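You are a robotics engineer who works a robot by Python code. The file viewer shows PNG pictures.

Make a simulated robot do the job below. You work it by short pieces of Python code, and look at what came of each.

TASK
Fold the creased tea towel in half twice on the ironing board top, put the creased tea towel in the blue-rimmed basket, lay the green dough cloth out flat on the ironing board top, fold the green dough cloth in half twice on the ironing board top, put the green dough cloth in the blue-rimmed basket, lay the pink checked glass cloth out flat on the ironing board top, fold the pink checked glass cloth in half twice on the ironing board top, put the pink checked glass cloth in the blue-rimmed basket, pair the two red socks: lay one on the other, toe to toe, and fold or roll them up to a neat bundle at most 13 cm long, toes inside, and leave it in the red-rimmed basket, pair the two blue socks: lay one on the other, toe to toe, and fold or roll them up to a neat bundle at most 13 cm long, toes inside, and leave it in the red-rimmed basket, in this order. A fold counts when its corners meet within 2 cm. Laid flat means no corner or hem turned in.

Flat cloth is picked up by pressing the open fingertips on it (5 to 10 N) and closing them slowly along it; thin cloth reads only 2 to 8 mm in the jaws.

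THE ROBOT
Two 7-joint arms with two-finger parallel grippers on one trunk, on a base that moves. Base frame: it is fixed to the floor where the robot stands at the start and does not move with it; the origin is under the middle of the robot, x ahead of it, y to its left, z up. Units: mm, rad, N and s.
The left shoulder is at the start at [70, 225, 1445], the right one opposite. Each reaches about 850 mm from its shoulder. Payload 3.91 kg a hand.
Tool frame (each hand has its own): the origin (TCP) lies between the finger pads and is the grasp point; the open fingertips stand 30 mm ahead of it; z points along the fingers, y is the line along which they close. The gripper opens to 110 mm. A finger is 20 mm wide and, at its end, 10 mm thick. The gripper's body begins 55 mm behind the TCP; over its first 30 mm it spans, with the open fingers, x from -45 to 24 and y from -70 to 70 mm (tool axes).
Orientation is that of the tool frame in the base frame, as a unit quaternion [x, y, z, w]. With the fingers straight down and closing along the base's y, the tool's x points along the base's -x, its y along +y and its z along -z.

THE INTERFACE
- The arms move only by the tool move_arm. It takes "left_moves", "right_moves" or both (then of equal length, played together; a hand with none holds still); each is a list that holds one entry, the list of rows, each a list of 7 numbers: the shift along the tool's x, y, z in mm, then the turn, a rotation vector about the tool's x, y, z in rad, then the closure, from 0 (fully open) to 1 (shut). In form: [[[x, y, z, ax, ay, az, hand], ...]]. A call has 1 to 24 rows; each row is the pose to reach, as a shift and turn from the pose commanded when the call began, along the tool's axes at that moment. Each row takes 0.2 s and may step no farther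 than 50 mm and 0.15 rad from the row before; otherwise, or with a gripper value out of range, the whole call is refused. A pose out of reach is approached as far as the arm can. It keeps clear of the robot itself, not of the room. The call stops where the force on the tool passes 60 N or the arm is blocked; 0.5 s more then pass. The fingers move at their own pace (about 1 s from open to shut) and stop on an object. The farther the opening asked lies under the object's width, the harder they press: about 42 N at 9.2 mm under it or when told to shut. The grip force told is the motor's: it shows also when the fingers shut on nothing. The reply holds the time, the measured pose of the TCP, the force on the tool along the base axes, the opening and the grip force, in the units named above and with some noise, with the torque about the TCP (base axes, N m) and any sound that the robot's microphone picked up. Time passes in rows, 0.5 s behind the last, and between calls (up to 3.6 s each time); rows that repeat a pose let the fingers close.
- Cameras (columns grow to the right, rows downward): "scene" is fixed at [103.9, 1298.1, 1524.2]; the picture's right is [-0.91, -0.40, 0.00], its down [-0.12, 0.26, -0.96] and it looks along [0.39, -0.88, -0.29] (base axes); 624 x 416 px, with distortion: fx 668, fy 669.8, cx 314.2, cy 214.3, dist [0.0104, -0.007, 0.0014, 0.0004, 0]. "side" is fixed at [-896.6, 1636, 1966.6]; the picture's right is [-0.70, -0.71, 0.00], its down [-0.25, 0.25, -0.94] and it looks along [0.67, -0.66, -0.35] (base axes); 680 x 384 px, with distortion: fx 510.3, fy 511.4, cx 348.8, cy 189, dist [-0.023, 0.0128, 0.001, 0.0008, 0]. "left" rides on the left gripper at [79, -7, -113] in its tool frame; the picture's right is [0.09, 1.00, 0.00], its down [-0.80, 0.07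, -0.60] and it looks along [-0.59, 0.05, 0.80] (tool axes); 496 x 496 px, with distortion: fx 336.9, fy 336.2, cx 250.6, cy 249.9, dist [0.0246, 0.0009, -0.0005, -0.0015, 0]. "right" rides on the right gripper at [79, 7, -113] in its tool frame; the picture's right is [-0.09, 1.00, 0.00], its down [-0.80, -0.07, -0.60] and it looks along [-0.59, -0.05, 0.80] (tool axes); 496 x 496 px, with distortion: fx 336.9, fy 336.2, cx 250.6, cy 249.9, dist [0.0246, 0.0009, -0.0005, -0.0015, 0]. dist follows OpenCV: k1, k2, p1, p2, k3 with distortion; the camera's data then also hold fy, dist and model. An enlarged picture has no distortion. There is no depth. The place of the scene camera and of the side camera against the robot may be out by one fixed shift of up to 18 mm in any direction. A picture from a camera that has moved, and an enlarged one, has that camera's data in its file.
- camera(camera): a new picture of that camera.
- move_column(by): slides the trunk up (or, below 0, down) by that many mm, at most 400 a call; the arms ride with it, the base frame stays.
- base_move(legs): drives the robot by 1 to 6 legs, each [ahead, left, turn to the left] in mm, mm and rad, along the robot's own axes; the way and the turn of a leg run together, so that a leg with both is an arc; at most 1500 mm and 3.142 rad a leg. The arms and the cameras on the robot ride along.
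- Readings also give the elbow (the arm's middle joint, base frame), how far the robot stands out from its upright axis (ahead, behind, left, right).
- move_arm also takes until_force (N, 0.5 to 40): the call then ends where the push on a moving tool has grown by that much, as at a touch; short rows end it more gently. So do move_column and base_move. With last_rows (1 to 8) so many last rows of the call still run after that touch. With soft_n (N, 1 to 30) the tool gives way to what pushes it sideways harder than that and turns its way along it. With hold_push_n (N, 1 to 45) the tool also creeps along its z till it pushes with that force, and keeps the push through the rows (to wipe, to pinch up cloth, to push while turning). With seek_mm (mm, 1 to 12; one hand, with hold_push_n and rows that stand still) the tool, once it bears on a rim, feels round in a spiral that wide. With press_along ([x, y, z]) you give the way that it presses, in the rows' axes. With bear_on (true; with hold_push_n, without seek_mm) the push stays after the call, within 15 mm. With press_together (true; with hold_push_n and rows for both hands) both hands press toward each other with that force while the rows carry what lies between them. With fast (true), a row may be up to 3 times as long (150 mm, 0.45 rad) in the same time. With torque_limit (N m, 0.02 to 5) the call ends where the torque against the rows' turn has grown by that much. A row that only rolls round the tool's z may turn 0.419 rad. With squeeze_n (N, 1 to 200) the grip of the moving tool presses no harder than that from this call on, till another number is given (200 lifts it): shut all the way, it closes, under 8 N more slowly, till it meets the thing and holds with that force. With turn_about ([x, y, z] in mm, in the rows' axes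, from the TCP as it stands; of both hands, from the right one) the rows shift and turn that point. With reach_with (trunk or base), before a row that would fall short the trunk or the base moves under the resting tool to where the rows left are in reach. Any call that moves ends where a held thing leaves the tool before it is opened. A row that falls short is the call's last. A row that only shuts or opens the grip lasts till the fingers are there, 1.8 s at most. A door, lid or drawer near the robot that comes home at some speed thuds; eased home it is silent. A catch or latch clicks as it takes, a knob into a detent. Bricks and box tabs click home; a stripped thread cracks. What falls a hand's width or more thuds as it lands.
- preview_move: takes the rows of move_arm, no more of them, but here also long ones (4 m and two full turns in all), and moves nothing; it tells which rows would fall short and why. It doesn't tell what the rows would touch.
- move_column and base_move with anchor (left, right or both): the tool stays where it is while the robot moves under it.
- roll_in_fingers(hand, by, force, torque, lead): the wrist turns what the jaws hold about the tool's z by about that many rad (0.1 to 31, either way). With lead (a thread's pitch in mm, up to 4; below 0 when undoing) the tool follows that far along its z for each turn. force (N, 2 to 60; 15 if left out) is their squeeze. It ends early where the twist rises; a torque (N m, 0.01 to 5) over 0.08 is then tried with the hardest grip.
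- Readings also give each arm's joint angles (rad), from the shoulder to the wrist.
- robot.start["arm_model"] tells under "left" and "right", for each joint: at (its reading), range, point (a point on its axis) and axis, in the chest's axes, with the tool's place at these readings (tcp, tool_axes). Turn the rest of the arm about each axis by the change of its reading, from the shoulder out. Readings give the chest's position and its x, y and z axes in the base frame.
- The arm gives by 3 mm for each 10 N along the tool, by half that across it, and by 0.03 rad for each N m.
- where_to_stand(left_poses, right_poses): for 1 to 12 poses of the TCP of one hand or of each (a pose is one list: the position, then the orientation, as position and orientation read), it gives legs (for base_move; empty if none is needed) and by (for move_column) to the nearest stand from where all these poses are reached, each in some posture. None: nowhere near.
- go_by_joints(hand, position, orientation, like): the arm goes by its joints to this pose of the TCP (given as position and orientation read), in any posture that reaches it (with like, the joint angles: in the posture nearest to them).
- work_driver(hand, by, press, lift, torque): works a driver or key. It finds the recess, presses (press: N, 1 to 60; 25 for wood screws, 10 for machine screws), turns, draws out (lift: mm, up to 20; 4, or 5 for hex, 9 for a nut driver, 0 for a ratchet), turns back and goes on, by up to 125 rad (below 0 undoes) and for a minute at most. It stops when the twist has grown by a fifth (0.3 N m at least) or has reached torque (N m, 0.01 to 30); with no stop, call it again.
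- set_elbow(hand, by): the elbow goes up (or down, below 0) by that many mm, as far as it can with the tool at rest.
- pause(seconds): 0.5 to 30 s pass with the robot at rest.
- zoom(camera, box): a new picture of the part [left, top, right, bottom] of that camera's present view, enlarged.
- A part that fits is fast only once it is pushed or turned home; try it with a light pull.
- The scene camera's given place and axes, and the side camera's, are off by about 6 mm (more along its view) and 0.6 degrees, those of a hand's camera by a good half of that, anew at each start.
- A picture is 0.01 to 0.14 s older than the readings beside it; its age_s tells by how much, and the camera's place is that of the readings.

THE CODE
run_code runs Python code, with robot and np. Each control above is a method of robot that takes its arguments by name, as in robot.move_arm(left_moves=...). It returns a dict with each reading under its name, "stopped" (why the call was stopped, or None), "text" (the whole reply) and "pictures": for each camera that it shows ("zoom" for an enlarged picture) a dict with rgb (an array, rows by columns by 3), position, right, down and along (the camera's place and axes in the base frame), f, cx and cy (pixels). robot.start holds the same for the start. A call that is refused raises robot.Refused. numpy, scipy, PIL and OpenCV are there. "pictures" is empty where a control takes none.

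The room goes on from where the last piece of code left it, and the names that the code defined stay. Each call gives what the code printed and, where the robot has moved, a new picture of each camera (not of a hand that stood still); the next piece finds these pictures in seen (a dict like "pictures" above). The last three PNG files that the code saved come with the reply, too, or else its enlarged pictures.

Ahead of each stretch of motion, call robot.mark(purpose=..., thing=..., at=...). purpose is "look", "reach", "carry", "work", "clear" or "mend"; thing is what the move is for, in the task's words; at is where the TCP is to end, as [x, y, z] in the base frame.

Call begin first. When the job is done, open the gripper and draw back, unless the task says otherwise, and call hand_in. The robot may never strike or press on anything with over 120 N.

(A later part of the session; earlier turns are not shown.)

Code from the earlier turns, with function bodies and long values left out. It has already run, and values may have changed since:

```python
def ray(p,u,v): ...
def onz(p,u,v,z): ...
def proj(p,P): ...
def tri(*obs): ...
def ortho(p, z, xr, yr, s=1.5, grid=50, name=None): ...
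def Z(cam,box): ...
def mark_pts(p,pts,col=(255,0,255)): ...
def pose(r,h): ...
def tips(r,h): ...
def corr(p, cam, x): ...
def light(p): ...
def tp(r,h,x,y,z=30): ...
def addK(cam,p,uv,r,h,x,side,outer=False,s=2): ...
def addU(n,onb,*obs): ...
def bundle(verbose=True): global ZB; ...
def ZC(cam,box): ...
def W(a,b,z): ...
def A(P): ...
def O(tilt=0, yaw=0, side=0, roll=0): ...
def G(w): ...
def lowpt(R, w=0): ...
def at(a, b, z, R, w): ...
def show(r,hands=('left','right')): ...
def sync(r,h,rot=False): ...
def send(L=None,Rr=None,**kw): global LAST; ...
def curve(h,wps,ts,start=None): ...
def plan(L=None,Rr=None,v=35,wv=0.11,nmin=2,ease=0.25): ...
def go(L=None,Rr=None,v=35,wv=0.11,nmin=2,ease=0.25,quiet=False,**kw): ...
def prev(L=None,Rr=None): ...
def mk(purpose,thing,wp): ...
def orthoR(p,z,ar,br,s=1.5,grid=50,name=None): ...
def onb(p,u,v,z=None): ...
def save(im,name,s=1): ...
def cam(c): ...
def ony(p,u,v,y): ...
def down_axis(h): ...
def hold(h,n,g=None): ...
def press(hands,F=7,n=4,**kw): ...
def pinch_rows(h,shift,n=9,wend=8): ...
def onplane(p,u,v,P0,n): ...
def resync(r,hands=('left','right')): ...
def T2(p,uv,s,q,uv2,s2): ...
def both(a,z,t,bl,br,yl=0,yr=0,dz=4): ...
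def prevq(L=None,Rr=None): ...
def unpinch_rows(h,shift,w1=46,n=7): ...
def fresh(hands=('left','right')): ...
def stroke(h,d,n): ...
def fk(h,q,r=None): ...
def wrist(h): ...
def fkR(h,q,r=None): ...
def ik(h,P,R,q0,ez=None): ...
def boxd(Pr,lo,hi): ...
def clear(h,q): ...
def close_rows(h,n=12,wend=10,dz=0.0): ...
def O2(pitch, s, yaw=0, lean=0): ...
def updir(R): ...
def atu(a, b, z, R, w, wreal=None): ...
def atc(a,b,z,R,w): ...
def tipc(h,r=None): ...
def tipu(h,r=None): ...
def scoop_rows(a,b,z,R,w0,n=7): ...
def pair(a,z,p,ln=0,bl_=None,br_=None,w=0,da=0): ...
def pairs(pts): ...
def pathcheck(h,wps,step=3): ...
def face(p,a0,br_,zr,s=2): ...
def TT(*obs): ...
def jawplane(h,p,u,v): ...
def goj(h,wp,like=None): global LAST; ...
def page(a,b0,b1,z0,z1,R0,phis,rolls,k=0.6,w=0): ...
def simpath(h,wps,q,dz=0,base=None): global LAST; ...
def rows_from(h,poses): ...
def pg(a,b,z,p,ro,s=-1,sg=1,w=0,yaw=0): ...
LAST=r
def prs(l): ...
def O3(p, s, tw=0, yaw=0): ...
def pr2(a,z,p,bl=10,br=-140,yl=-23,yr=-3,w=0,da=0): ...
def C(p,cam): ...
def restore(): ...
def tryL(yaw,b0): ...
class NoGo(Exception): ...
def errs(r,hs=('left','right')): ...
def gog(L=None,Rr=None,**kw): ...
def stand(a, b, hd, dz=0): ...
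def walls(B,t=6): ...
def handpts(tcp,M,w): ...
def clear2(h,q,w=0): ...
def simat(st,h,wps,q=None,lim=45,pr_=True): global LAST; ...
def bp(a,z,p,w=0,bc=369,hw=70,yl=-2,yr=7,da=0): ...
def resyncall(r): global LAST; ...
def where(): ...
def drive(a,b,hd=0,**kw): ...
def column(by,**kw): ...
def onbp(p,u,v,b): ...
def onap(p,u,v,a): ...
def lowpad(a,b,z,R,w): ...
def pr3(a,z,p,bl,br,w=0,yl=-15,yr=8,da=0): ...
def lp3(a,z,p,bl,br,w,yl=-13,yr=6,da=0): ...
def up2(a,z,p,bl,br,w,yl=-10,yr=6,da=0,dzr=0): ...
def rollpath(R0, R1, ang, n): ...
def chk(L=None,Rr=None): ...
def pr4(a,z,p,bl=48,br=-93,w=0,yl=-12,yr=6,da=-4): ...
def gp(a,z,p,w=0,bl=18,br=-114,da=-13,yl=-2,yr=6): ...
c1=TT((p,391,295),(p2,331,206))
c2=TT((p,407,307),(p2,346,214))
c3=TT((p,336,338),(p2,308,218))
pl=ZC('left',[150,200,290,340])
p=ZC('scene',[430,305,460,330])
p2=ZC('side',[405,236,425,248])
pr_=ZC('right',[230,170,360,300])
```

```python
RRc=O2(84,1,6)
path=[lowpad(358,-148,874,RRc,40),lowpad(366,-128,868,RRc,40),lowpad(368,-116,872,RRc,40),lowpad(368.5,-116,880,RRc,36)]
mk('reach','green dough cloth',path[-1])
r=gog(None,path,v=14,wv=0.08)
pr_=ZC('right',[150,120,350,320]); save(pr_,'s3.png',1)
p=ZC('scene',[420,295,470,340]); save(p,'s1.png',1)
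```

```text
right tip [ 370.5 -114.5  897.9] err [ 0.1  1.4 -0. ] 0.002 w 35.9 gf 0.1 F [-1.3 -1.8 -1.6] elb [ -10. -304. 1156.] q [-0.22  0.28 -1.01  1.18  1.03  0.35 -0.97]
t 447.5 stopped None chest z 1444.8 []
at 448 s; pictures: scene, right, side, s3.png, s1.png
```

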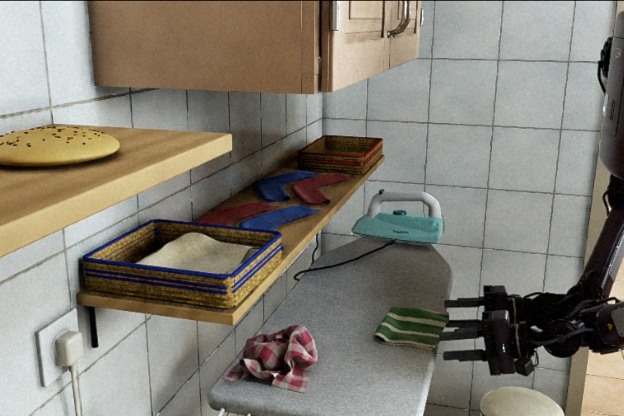

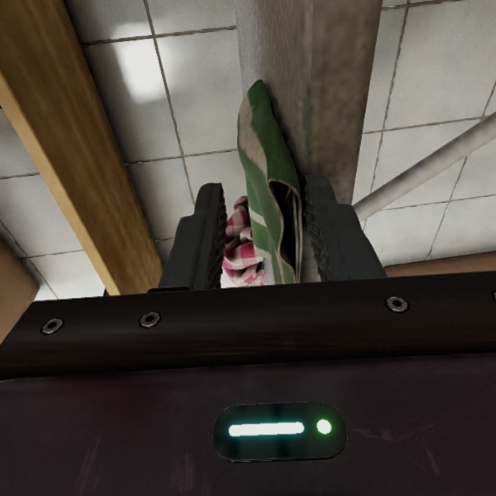

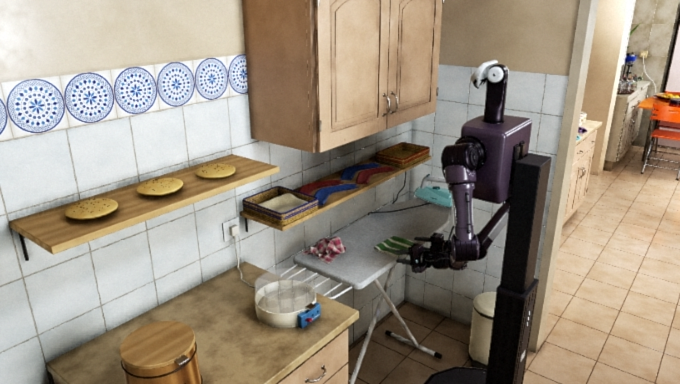

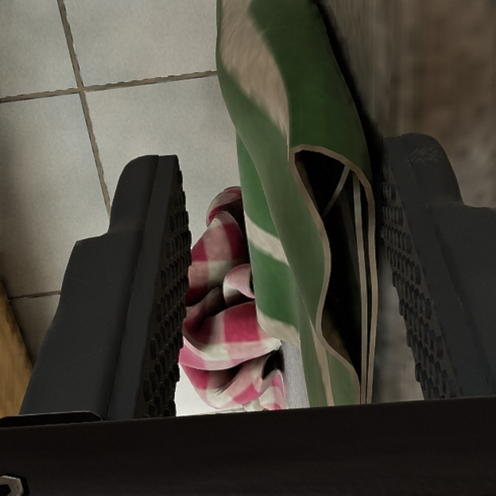

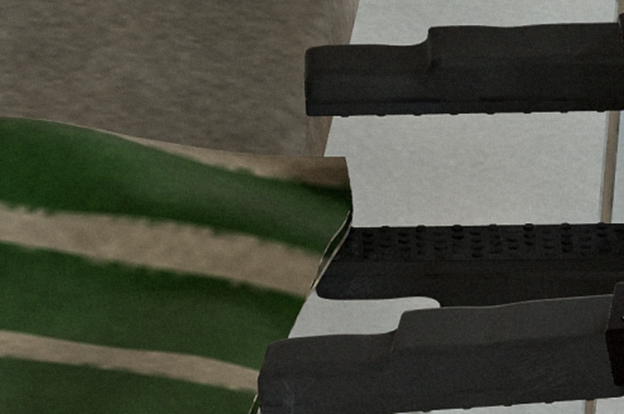

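```python
rows=[lowpad(368.8,-116,881.5,RRc,w) for w in (26,16,8,0,0,0)]
r=send(None,rows); show(r,['right'])
R1=O2(84,-1,-2)
for R_,nm in ((R1,'-2'),(O3(84,-1,-10),'tw-10')):
  try:
    chk([lowpad(350,30,870,R_,40),lowpad(366,-11,858,R_,40),lowpad(367,-11,882,R_,30)],None); print(nm,'ok')
  except NoGo as e: print(nm,e)
```

```text
right tip [ 369.3 -114.7  882.1] err [0.4 1.2 0.6] 0.004 w 3.1 gf 42.5 F [-1.  -1.4  1.5] elb [  -6. -290. 1153.] q [-0.2   0.23 -0.99  1.08  1.03  0.4  -0.94]
t 448.8 stopped None chest z 1444.9 []
-2 left hand row 2 (row 2: the arm would meet the robot's body; short by 4.0 mm and 0.0 rad
tw-10 ok
at 449 s; pictures: scene, right, side
```

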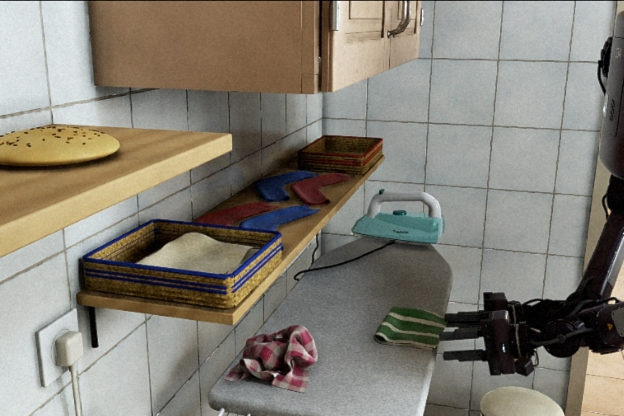

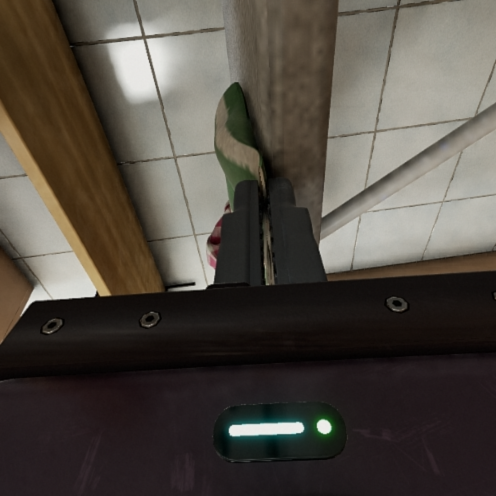

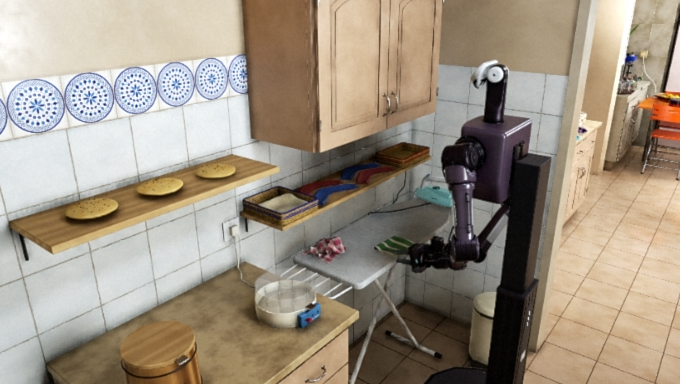

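```python
RL10=O3(84,-1,-10)
Lp=[lowpad(354,52,876,O3(80,-1,-6),36),lowpad(360,40,860,RL10,40)]
Rp=[lowpad(355,-129,883,RRc,0),lowpad(340,-142,883,RRc,0)]
mk('carry','green dough cloth',Rp[-1])
r=gog(Lp,Rp,v=9,wv=0.08)
p=ZC('scene',[410,315,470,365]); save(p,'s1.png',1)
pl=ZC('left',[130,120,370,320]); save(pl,'s2.png',1)
```

```text
left tip [361.7  40.1 880.4] err [-0.3  0.2  0.6] 0.007 w 39.8 gf 0.0 F [-1.3  1.4  2.4] elb [ -12.  243. 1150.] q [-0.2   0.16 -0.99  1.05  0.94  0.46 -1.02]
right tip [ 339.6 -140.5  882.6] err [-0.4  1.4 -0.3] 0.004 w 3.1 gf 42.2 F [ 0.3 -0.7 -1.2] elb [ -25. -311. 1161.] q [-0.27  0.3  -0.99  1.14  1.06  0.42 -0.91]
t 450.4 stopped None chest z 1444.8 []
at 450 s; pictures: scene, right, left, side, s1.png, s2.png
```

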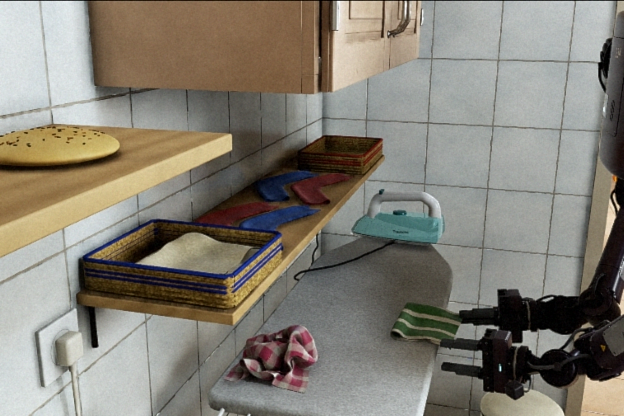

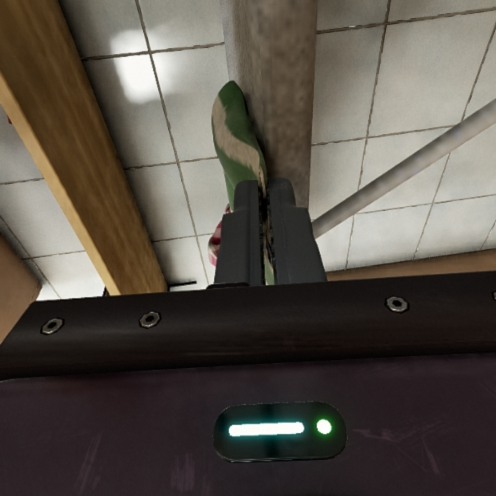

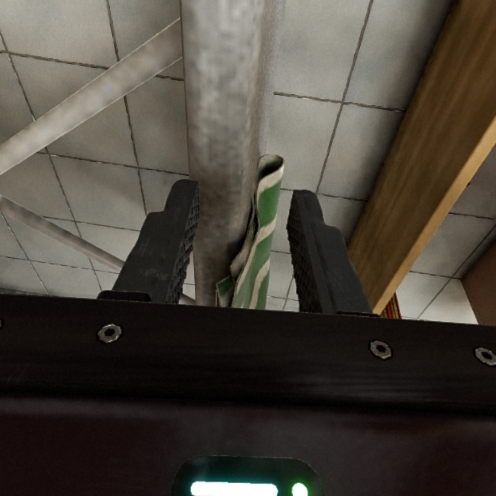

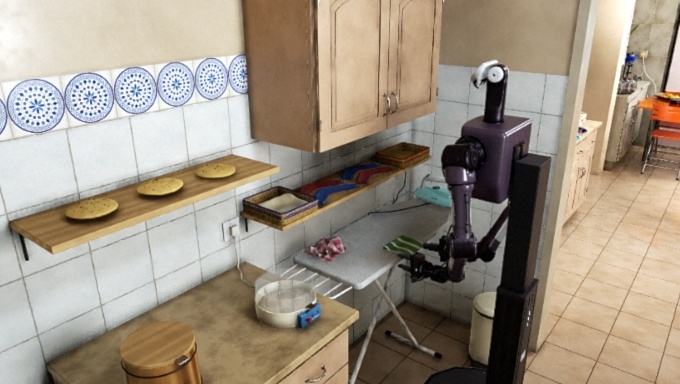

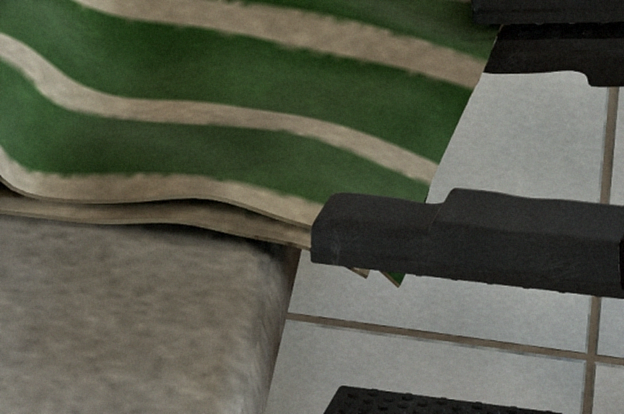

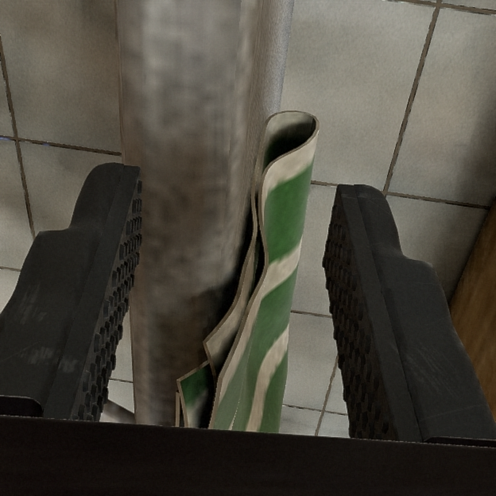

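```python
print(TT((p,400,287),(pl,178,381)))
print(TT((p,366,277),(pl,204,343)))
```

```text
(array([ 3.461e+02, -7.000e-01,  8.718e+02]), [0.4, 0.4])
(array([354. ,   5.8, 876.6]), [0.5, 0.5])
at 450 s; pictures: none, as the robot has not moved
```

```python
Lp=[lowpad(365,12,860,RL10,40),lowpad(366,-7,864,RL10,40),lowpad(366,-8,882,RL10,30)]
mk('reach','green dough cloth',Lp[-1])
r=gog(Lp,None,v=12,wv=0.08)
p=ZC('scene',[410,315,470,365]); save(p,'s1.png',1)
pl=ZC('left',[150,140,350,320]); save(pl,'s2.png',1)
```

```text
left tip [366.9  -8.6 897.3] err [-0.7 -0.6  0.4] 0.002 w 29.9 gf 0.1 F [-0.4  1.1 -0.1] elb [  -8.  217. 1148.] q [-0.19  0.08 -1.02  1.06  0.95  0.42 -1.1 ]
t 452.2 stopped None chest z 1444.8 []
at 452 s; pictures: scene, left, side, s1.png, s2.png
```

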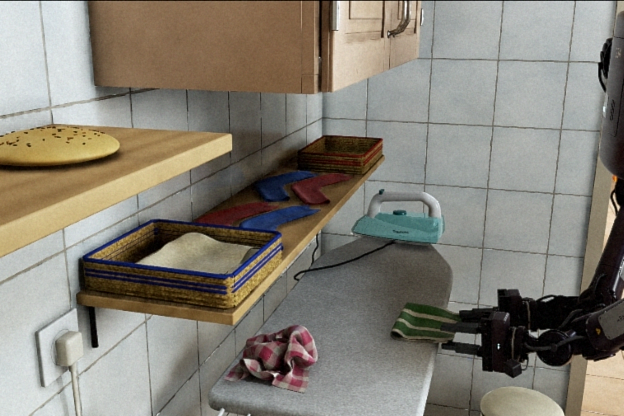

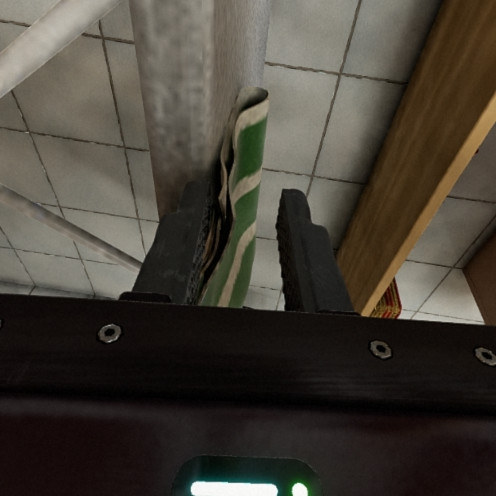

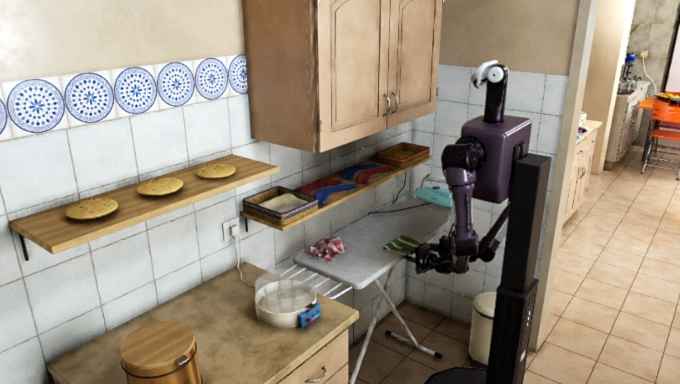

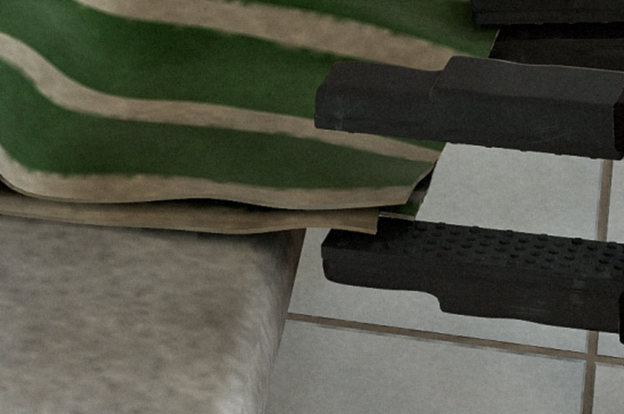

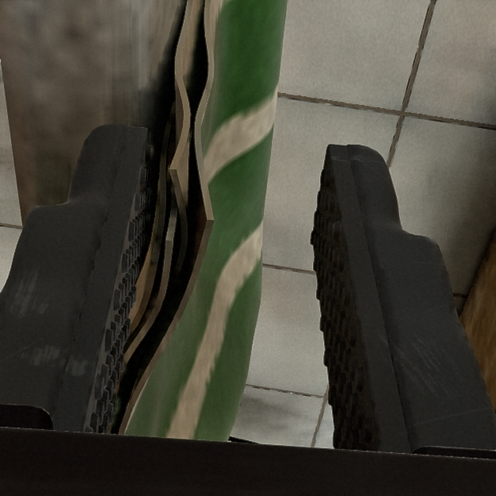

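```python
print(TT((p,377,233),(pl,172,168)))
print(TT((p,407,203),(pl,210,220)))
print(TT((p,413,220),(pl,166,237)))
```

```text
(array([352.3,   5.8, 888.8]), [0.4, 0.4])
(array([345.7,   2. , 896.1]), [0.6, 0.6])
(array([344.2,  -1.9, 889.6]), [0.4, 0.4])
at 452 s; pictures: none, as the robot has not moved
```

```python
rows=[lowpad(366,-7,883.5,RL10,w) for w in (20,10,0,0,0)]
r=send(rows,None); show(r,['left'])
rows=[lowpad(340,-142,883,RRc,w) for w in (14,26,26)]+[lowpad(345,-142,880,RRc,28),lowpad(351,-142,880,RRc,28),lowpad(351,-142,882,RRc,28)]
r=send(None,rows); show(r,['right'])
pr_=ZC('right',[150,120,350,320]); save(pr_,'s3.png',1)
p=ZC('scene',[430,295,490,345]); save(p,'s1.png',1)
```

```text
left tip [365.4  -7.5 884. ] err [-0.6 -0.3  0.3] 0.009 w 3.7 gf 42.1 F [-2.3 -1.   2.1] elb [  -4.  207. 1147.] q [-0.18  0.04 -1.    0.96  0.95  0.48 -1.06]
t 453.3 stopped None chest z 1444.8 []
right tip [ 352.2 -141.   895.8] err [-0.3  0.8 -0.3] 0.009 w 28.4 gf 0.1 F [ 0.5 -0.1 -2.5] elb [ -22. -320. 1163.] q [-0.26  0.33 -0.99  1.21  1.04  0.38 -0.93]
t 454.9 stopped None chest z 1444.8 []
at 455 s; pictures: scene, right, left, side, s3.png, s1.png
```

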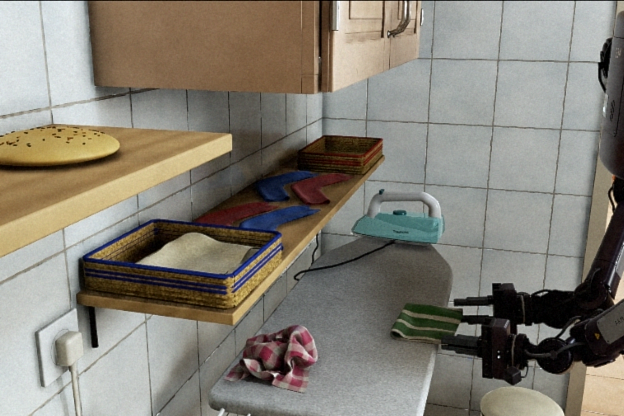

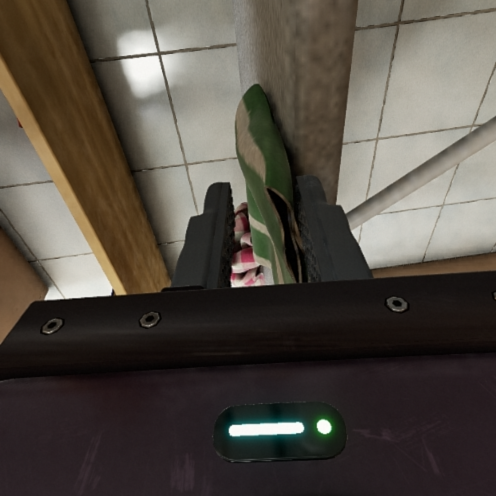

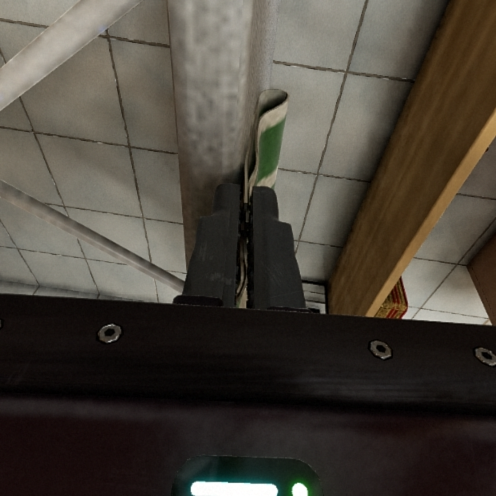

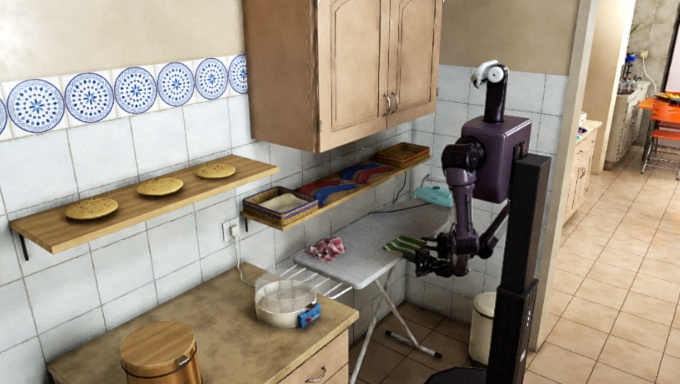

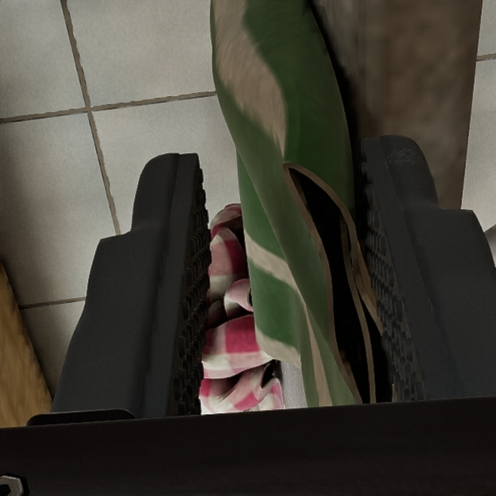

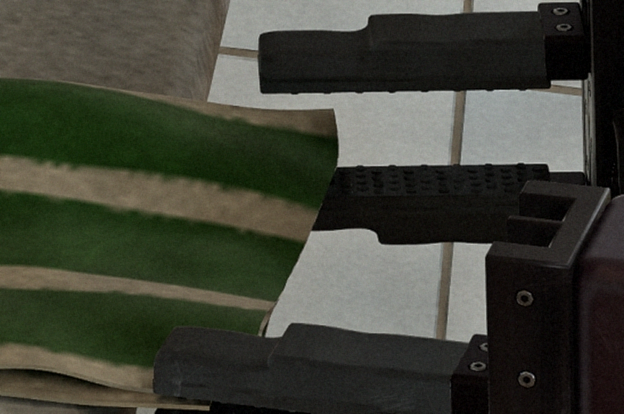

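```python
rows=[lowpad(351,-142,883,RRc,w) for w in (18,8,0,0,0)]
r=send(None,rows); show(r,['left','right'])
import linecache
keys=[k for k in linecache.cache if not k.startswith('/')]
print(len(keys),keys[-3:])
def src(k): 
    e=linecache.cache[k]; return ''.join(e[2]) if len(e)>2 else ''
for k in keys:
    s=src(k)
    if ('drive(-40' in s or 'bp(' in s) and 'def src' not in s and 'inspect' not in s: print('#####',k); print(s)
```

```text
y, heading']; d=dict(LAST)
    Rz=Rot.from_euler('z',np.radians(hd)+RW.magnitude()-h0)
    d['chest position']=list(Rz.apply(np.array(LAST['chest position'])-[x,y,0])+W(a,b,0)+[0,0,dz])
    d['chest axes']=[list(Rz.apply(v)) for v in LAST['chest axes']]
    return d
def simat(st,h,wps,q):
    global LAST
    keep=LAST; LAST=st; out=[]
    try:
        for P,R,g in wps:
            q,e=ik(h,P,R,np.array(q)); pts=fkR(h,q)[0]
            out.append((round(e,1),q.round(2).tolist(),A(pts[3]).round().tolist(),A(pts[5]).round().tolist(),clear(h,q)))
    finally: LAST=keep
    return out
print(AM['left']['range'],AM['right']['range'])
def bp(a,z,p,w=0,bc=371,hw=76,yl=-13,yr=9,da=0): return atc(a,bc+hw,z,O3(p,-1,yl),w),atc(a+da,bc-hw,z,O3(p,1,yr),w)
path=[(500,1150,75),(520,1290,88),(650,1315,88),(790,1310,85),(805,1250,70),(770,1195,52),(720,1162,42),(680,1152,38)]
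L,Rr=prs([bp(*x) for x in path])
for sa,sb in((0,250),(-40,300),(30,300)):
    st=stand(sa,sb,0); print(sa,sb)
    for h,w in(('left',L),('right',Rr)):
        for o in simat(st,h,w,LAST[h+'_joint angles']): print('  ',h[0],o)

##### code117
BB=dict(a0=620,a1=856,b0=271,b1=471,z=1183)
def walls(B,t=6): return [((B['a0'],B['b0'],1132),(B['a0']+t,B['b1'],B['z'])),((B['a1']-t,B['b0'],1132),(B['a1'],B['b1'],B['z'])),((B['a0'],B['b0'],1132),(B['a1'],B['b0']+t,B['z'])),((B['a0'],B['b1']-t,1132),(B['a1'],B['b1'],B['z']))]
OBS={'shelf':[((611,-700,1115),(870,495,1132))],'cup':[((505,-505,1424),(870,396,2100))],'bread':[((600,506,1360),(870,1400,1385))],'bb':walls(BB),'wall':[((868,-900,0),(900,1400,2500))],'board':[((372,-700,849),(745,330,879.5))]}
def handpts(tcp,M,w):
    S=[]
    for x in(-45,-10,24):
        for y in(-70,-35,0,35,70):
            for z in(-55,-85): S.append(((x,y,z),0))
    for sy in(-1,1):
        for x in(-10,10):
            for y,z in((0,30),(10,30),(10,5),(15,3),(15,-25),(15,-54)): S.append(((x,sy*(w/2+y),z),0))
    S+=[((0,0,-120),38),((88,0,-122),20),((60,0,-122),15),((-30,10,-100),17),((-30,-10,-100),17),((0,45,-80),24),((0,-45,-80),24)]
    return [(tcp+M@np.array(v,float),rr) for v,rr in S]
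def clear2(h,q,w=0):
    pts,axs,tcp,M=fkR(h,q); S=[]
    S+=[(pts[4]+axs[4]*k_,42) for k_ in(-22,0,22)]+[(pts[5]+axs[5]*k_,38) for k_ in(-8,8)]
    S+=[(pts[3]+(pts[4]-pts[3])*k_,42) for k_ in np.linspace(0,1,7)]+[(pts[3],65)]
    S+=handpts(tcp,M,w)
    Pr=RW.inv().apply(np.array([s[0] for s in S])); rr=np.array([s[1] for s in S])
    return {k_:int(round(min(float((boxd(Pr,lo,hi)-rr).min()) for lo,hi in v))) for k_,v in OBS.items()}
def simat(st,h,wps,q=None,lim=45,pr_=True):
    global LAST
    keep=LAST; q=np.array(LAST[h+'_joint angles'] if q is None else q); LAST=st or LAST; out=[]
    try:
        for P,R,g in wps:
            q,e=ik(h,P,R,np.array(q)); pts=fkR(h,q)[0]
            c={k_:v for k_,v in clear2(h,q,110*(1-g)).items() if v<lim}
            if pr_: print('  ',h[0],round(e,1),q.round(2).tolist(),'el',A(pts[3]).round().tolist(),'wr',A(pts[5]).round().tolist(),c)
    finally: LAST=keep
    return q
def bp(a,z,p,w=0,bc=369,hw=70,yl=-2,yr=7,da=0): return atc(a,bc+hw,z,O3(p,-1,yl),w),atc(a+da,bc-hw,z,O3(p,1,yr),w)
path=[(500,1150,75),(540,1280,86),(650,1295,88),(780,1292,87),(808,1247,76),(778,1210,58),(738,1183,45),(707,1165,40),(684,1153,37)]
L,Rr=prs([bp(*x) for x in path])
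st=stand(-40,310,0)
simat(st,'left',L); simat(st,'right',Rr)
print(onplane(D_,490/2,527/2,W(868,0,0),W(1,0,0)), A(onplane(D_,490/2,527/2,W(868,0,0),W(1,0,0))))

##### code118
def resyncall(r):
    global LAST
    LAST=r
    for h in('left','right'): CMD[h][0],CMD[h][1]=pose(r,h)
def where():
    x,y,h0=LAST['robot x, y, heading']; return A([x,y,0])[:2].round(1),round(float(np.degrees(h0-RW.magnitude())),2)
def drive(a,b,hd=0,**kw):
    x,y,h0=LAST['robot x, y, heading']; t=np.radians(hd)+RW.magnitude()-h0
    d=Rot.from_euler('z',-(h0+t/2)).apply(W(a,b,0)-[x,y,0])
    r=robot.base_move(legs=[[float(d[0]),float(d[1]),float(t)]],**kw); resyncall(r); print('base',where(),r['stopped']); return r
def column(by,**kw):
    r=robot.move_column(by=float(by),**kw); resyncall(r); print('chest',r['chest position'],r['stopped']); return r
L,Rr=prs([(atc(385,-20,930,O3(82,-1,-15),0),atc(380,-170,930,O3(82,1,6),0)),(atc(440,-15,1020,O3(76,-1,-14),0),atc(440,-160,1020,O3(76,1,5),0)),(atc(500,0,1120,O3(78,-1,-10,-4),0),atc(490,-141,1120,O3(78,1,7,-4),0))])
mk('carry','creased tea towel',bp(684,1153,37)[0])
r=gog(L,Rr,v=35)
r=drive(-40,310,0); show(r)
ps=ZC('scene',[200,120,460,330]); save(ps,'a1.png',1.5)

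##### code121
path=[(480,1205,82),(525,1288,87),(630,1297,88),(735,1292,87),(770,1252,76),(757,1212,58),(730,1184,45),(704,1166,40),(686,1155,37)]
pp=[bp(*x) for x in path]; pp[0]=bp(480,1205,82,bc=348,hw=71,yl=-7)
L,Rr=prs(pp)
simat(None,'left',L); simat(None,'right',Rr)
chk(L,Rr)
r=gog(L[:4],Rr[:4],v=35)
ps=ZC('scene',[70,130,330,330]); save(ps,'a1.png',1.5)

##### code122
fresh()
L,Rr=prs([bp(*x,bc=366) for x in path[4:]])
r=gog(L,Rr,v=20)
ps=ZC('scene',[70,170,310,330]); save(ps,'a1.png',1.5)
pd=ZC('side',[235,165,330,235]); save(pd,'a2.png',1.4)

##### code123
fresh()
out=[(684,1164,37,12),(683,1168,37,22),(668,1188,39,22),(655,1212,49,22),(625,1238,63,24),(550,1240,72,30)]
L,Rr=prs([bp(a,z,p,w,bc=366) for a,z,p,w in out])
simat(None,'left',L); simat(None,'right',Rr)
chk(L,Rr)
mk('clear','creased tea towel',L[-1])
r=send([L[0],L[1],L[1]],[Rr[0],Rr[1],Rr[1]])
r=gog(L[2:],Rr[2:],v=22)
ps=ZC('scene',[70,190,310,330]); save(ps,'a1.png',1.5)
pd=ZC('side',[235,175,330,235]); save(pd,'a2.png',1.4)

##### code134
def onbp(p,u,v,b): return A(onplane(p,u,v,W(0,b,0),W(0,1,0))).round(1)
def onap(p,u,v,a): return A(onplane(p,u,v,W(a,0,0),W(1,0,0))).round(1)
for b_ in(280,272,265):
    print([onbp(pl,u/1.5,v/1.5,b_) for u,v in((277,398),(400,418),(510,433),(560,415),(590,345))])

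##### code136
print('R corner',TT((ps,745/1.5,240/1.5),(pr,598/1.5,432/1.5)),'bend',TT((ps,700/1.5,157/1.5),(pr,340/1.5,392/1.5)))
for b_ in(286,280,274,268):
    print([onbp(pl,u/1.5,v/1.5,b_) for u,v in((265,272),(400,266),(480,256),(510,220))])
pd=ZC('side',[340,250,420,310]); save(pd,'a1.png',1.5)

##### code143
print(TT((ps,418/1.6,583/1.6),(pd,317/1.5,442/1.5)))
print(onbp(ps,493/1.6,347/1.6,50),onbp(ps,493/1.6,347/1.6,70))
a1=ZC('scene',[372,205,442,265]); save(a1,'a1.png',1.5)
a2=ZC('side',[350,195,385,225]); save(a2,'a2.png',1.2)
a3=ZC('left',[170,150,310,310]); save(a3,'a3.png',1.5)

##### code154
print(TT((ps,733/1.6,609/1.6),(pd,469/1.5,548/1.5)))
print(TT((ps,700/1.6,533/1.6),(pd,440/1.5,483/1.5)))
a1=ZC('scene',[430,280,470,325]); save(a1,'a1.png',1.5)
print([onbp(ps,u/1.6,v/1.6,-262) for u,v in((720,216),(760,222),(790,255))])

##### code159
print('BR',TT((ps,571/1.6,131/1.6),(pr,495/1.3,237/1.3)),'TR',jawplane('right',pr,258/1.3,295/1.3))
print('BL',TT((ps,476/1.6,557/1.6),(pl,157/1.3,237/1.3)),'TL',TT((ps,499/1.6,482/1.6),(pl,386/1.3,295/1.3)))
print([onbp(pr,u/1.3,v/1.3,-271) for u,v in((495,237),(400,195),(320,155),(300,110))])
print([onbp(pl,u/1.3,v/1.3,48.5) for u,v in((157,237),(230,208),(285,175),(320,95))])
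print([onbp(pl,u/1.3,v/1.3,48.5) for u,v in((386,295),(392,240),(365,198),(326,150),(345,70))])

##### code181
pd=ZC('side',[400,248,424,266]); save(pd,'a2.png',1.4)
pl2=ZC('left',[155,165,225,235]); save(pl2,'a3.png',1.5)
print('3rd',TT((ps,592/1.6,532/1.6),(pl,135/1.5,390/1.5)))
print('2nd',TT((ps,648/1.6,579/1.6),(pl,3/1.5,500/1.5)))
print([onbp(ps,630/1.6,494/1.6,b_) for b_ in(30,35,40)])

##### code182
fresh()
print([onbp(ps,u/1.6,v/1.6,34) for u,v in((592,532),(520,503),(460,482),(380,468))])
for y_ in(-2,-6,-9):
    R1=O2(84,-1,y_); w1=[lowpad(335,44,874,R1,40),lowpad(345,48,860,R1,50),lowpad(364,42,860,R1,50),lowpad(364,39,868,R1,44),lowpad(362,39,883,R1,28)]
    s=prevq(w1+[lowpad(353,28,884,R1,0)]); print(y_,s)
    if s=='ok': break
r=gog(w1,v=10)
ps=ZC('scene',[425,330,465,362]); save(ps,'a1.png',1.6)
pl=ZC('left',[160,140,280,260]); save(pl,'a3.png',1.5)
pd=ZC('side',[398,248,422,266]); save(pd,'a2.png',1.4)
at 456 s; pictures: scene, right, side
```

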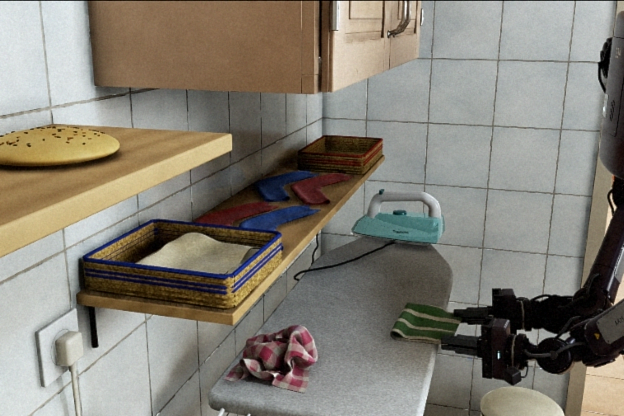

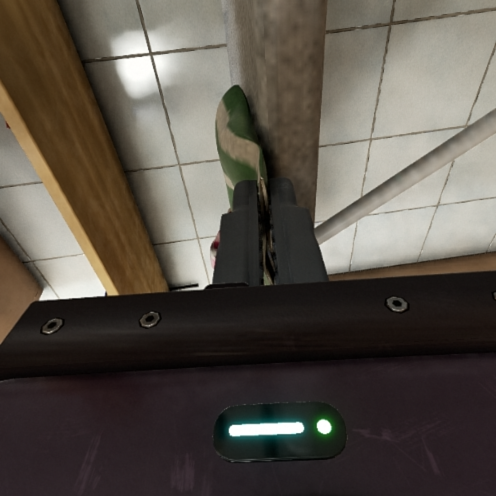

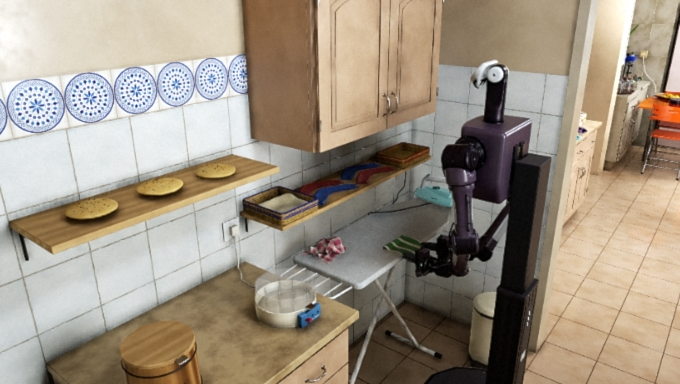

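```python
show(LAST,['left','right'])
pb=ZC('scene',[75,205,295,315]); save(pb,'s1.png',1.5)
pd=ZC('side',[238,180,325,235]); save(pd,'s2.png',1.4)
```

```text
left tip [365.4  -7.4 884. ] err [-0.6 -0.2  0.3] 0.01 w 3.7 gf 42.5 F [-2.1 -1.1  2.1] elb [  -4.  208. 1147.] q [-0.18  0.04 -1.    0.96  0.95  0.48 -1.06]
right tip [ 351.8 -140.5  883.3] err [0.8 1.5 0.3] 0.006 w 4.0 gf 42.3 F [ 0.9 -0.  -0.4] elb [ -20. -309. 1160.] q [-0.25  0.3  -0.98  1.13  1.04  0.42 -0.91]
t 456.0 stopped None chest z 1444.8 []
at 456 s; pictures: s1.png, s2.png
```

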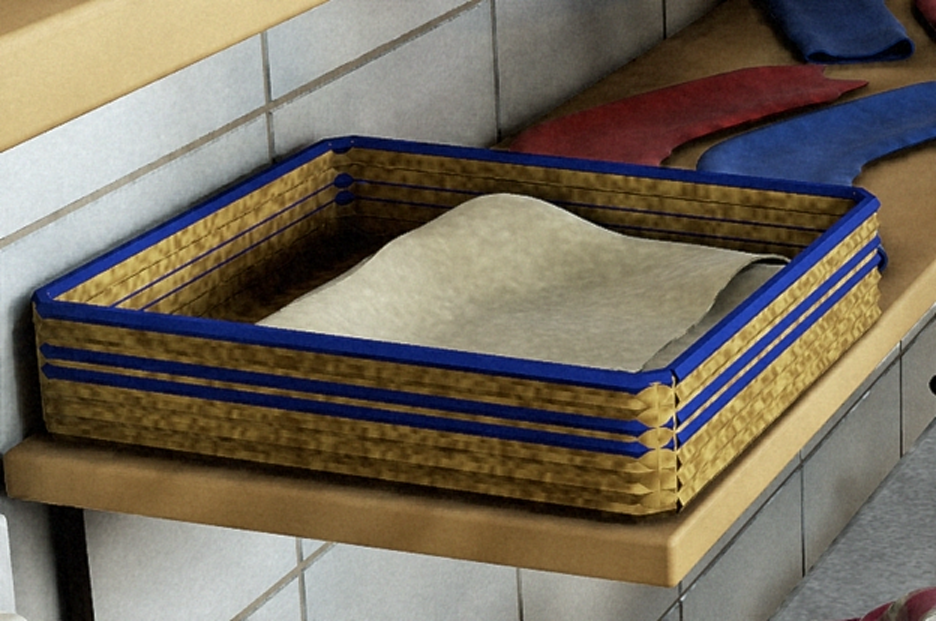

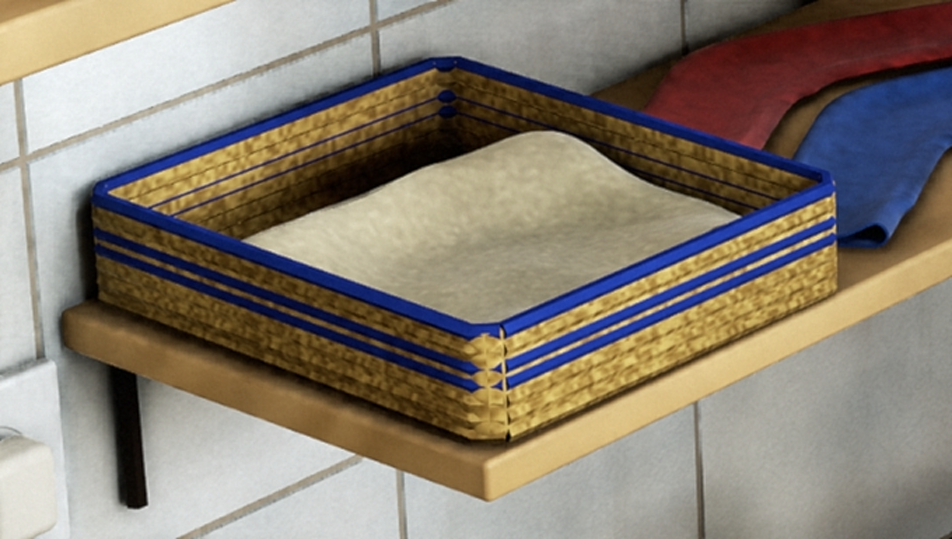

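```python
L,Rr=prs([(atc(385,-7,930,O3(82,-1,-10),0),atc(371,-141,930,O3(82,1,6),0)),(atc(440,-6,1020,O3(76,-1,-10),0),atc(428,-139,1020,O3(76,1,5),0)),(atc(500,-3,1120,O3(78,-1,-8,-3),0),atc(486,-136,1120,O3(78,1,7,-3),0))])
mk('carry','green dough cloth',bp(720,1170,37)[0])
r=gog(L,Rr,v=35)
r=drive(-40,310,0); show(r)
ps=ZC('scene',[200,120,460,330]); save(ps,'a1.png',1.5)
```

```text
left tip [ 499.    -4.2 1120.5] err [-1.  -1.2  0.6] 0.005 w 3.7 gf 41.7 F [-1.5  1.4  1. ] elb [  48.  287. 1154.] q [-0.    0.31 -0.94  1.9   0.74 -0.38 -1.46]
right tip [ 486.5 -135.7 1120.5] err [0.5 0.1 0.4] 0.008 w 4.0 gf 42.0 F [-1.1 -0.5 -2.2] elb [  34. -397. 1190.] q [-0.09  0.61 -0.88  2.05  0.84 -0.39 -1.29]
t 458.5 stopped None chest z 1444.5 []
base (array([-43.8, 310.4]), 0.15) None
left tip [ 490.1  316.7 1120.5] err [0. 0. 0.] 0.0 w 3.7 gf 41.9 F [-0.3 -1.1  2.7] elb [  40.  612. 1154.] q [-0.    0.31 -0.94  1.9   0.73 -0.38 -1.45]
right tip [ 476.7  185.4 1119.9] err [0. 0. 0.] 0.0 w 4.0 gf 41.5 F [-0.6 -0.6 -1.8] elb [  23.  -75. 1190.] q [-0.09  0.61 -0.88  2.05  0.84 -0.39 -1.29]
t 461.3 stopped None chest z 1444.5 []
at 461 s; pictures: scene, right, left, side, a1.png
```

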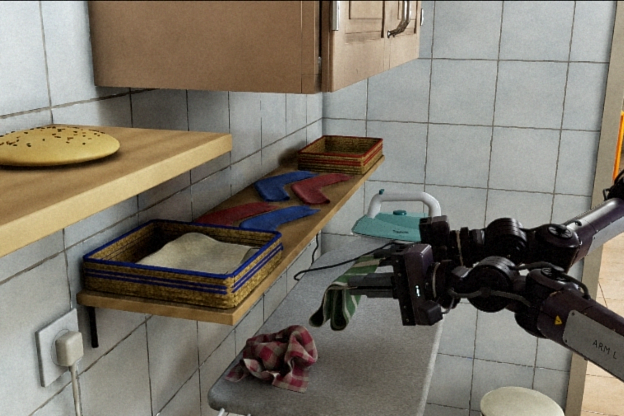

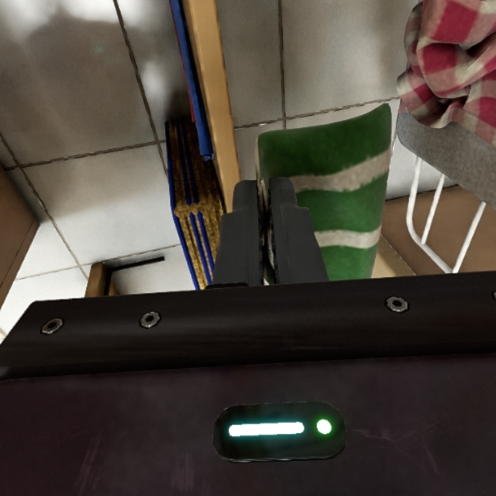

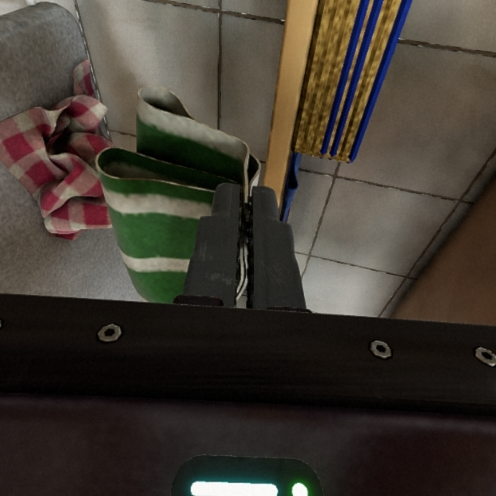

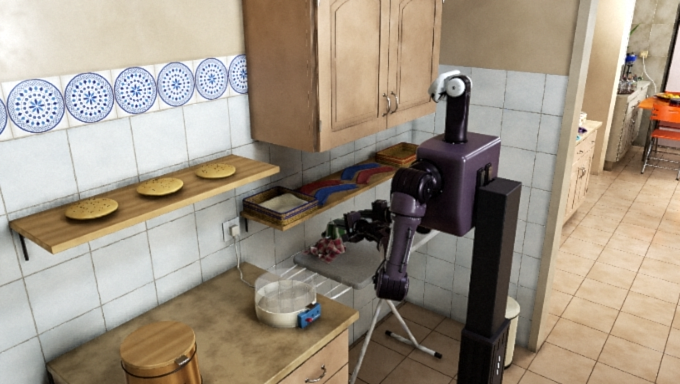

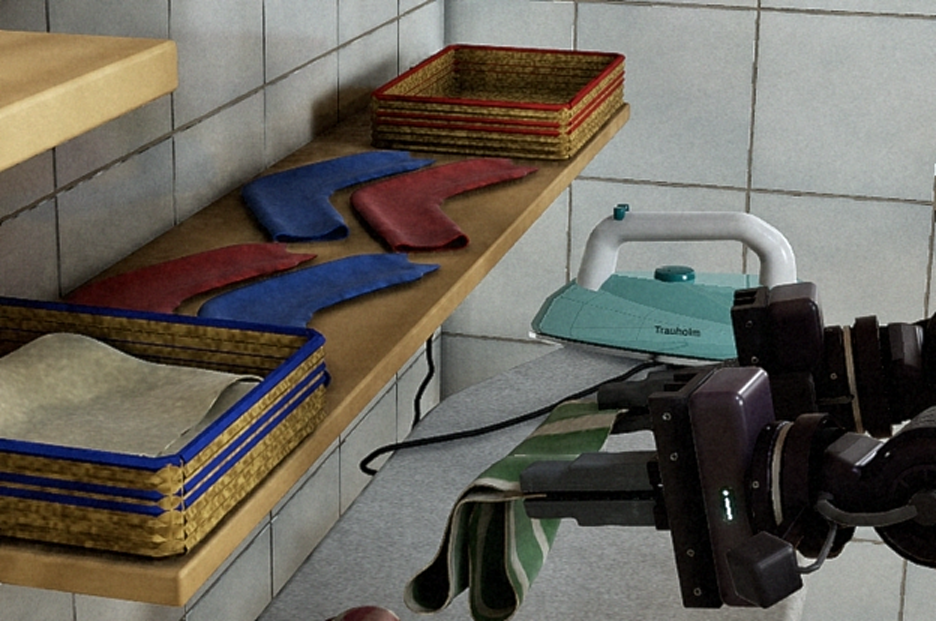

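```python
print([onbp(ps,u/1.5,v/1.5,328) for u,v in((405,597),(420,617),(497,620),(470,485),(521,495))])
def gb(a,z,p,w=0,bc=368,hw=66,yl=-2,yr=7,da=-8): return bp(a,z,p,w,bc,hw,yl,yr,da)
path=[(480,1205,82),(520,1288,87),(630,1297,88),(745,1292,87),(782,1258,72),(778,1222,54),(758,1196,44),(738,1180,40),(720,1170,37)]
pp=[gb(*x) for x in path]; pp[0]=gb(480,1205,82,bc=315,yl=-6); pp[1]=gb(520,1288,87,bc=355,yl=-3)
L,Rr=prs(pp)
simat(None,'left',L); simat(None,'right',Rr)
chk(L,Rr)
```

```text
[array([ 554. ,  328. , 1055.3]), array([ 545.5,  328. , 1044.7]), array([ 502.9,  328. , 1048.8]), array([ 518.7,  328. , 1124.4]), array([ 491.3,  328. , 1122. ])]
   l 0.0 [-0.05, 0.41, -0.86, 2.16, 0.84, -0.47, -1.58] el [28.0, 639.0, 1163.0] wr [263.0, 404.0, 1236.0] {}
   l 0.0 [0.08, 0.42, -0.74, 2.22, 0.79, -0.6, -1.59] el [66.0, 645.0, 1168.0] wr [301.0, 433.0, 1300.0] {}
   l 0.0 [0.32, 0.33, -0.6, 1.89, 0.51, -0.61, -1.37] el [135.0, 622.0, 1177.0] wr [410.0, 442.0, 1305.0] {}
   l 0.0 [0.6, 0.19, -0.53, 1.43, 0.31, -0.49, -1.25] el [210.0, 582.0, 1210.0] wr [525.0, 442.0, 1304.0] {'bread': 40, 'bb': 44}
   l 0.0 [0.74, 0.1, -0.44, 1.22, 0.12, -0.69, -1.22] el [244.0, 557.0, 1236.0] wr [573.0, 442.0, 1326.0] {'bread': 32, 'bb': 35}
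   l 0.0 [0.84, 0.02, -0.31, 1.09, -0.04, -0.97, -1.23] el [264.0, 534.0, 1258.0] wr [600.0, 442.0, 1351.0] {'bread': 19, 'bb': 32}
   l 0.0 [0.85, -0.02, -0.25, 1.06, -0.09, -1.13, -1.24] el [267.0, 525.0, 1262.0] wr [605.0, 442.0, 1354.0] {'cup': 43, 'bread': 19, 'bb': 22}
   l 0.0 [0.81, -0.02, -0.23, 1.1, -0.11, -1.21, -1.24] el [259.0, 523.0, 1252.0] wr [597.0, 442.0, 1349.0] {'shelf': 41, 'bread': 20, 'bb': 17}
   l 0.0 [0.77, -0.03, -0.21, 1.16, -0.12, -1.28, -1.24] el [252.0, 522.0, 1244.0] wr [588.0, 442.0, 1346.0] {'shelf': 32, 'bread': 21, 'bb': 14}
   r 0.0 [0.0, 0.44, -0.95, 2.17, 0.92, -0.48, -1.57] el [44.0, -30.0, 1167.0] wr [256.0, 222.0, 1235.0] {}
   r 0.0 [0.19, 0.24, -0.95, 2.12, 0.95, -0.57, -1.74] el [100.0, 29.0, 1157.0] wr [294.0, 262.0, 1299.0] {}
   r 0.0 [0.41, 0.13, -0.79, 1.77, 0.66, -0.58, -1.51] el [162.0, 61.0, 1175.0] wr [404.0, 275.0, 1305.0] {}
   r 0.0 [0.65, 0.01, -0.65, 1.32, 0.42, -0.47, -1.33] el [225.0, 95.0, 1216.0] wr [519.0, 275.0, 1303.0] {'bb': 43}
   r 0.0 [0.78, -0.08, -0.52, 1.11, 0.24, -0.66, -1.29] el [253.0, 120.0, 1245.0] wr [566.0, 275.0, 1325.0] {'bb': 34}
   r 0.0 [0.87, -0.16, -0.38, 0.98, 0.11, -0.93, -1.29] el [269.0, 142.0, 1270.0] wr [593.0, 275.0, 1350.0] {'cup': 33, 'bb': 30}
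   r 0.0 [0.89, -0.2, -0.31, 0.95, 0.08, -1.08, -1.3] el [270.0, 150.0, 1274.0] wr [598.0, 275.0, 1353.0] {'cup': 29, 'bb': 16}
   r 0.0 [0.84, -0.2, -0.31, 1.0, 0.07, -1.16, -1.3] el [262.0, 150.0, 1264.0] wr [590.0, 275.0, 1347.0] {'shelf': 41, 'cup': 35, 'bb': 14}
   r 0.0 [0.8, -0.2, -0.31, 1.06, 0.07, -1.23, -1.3] el [255.0, 150.0, 1255.0] wr [581.0, 275.0, 1344.0] {'shelf': 31, 'cup': 40, 'bb': 12}
at 461 s; pictures: scene, side
```

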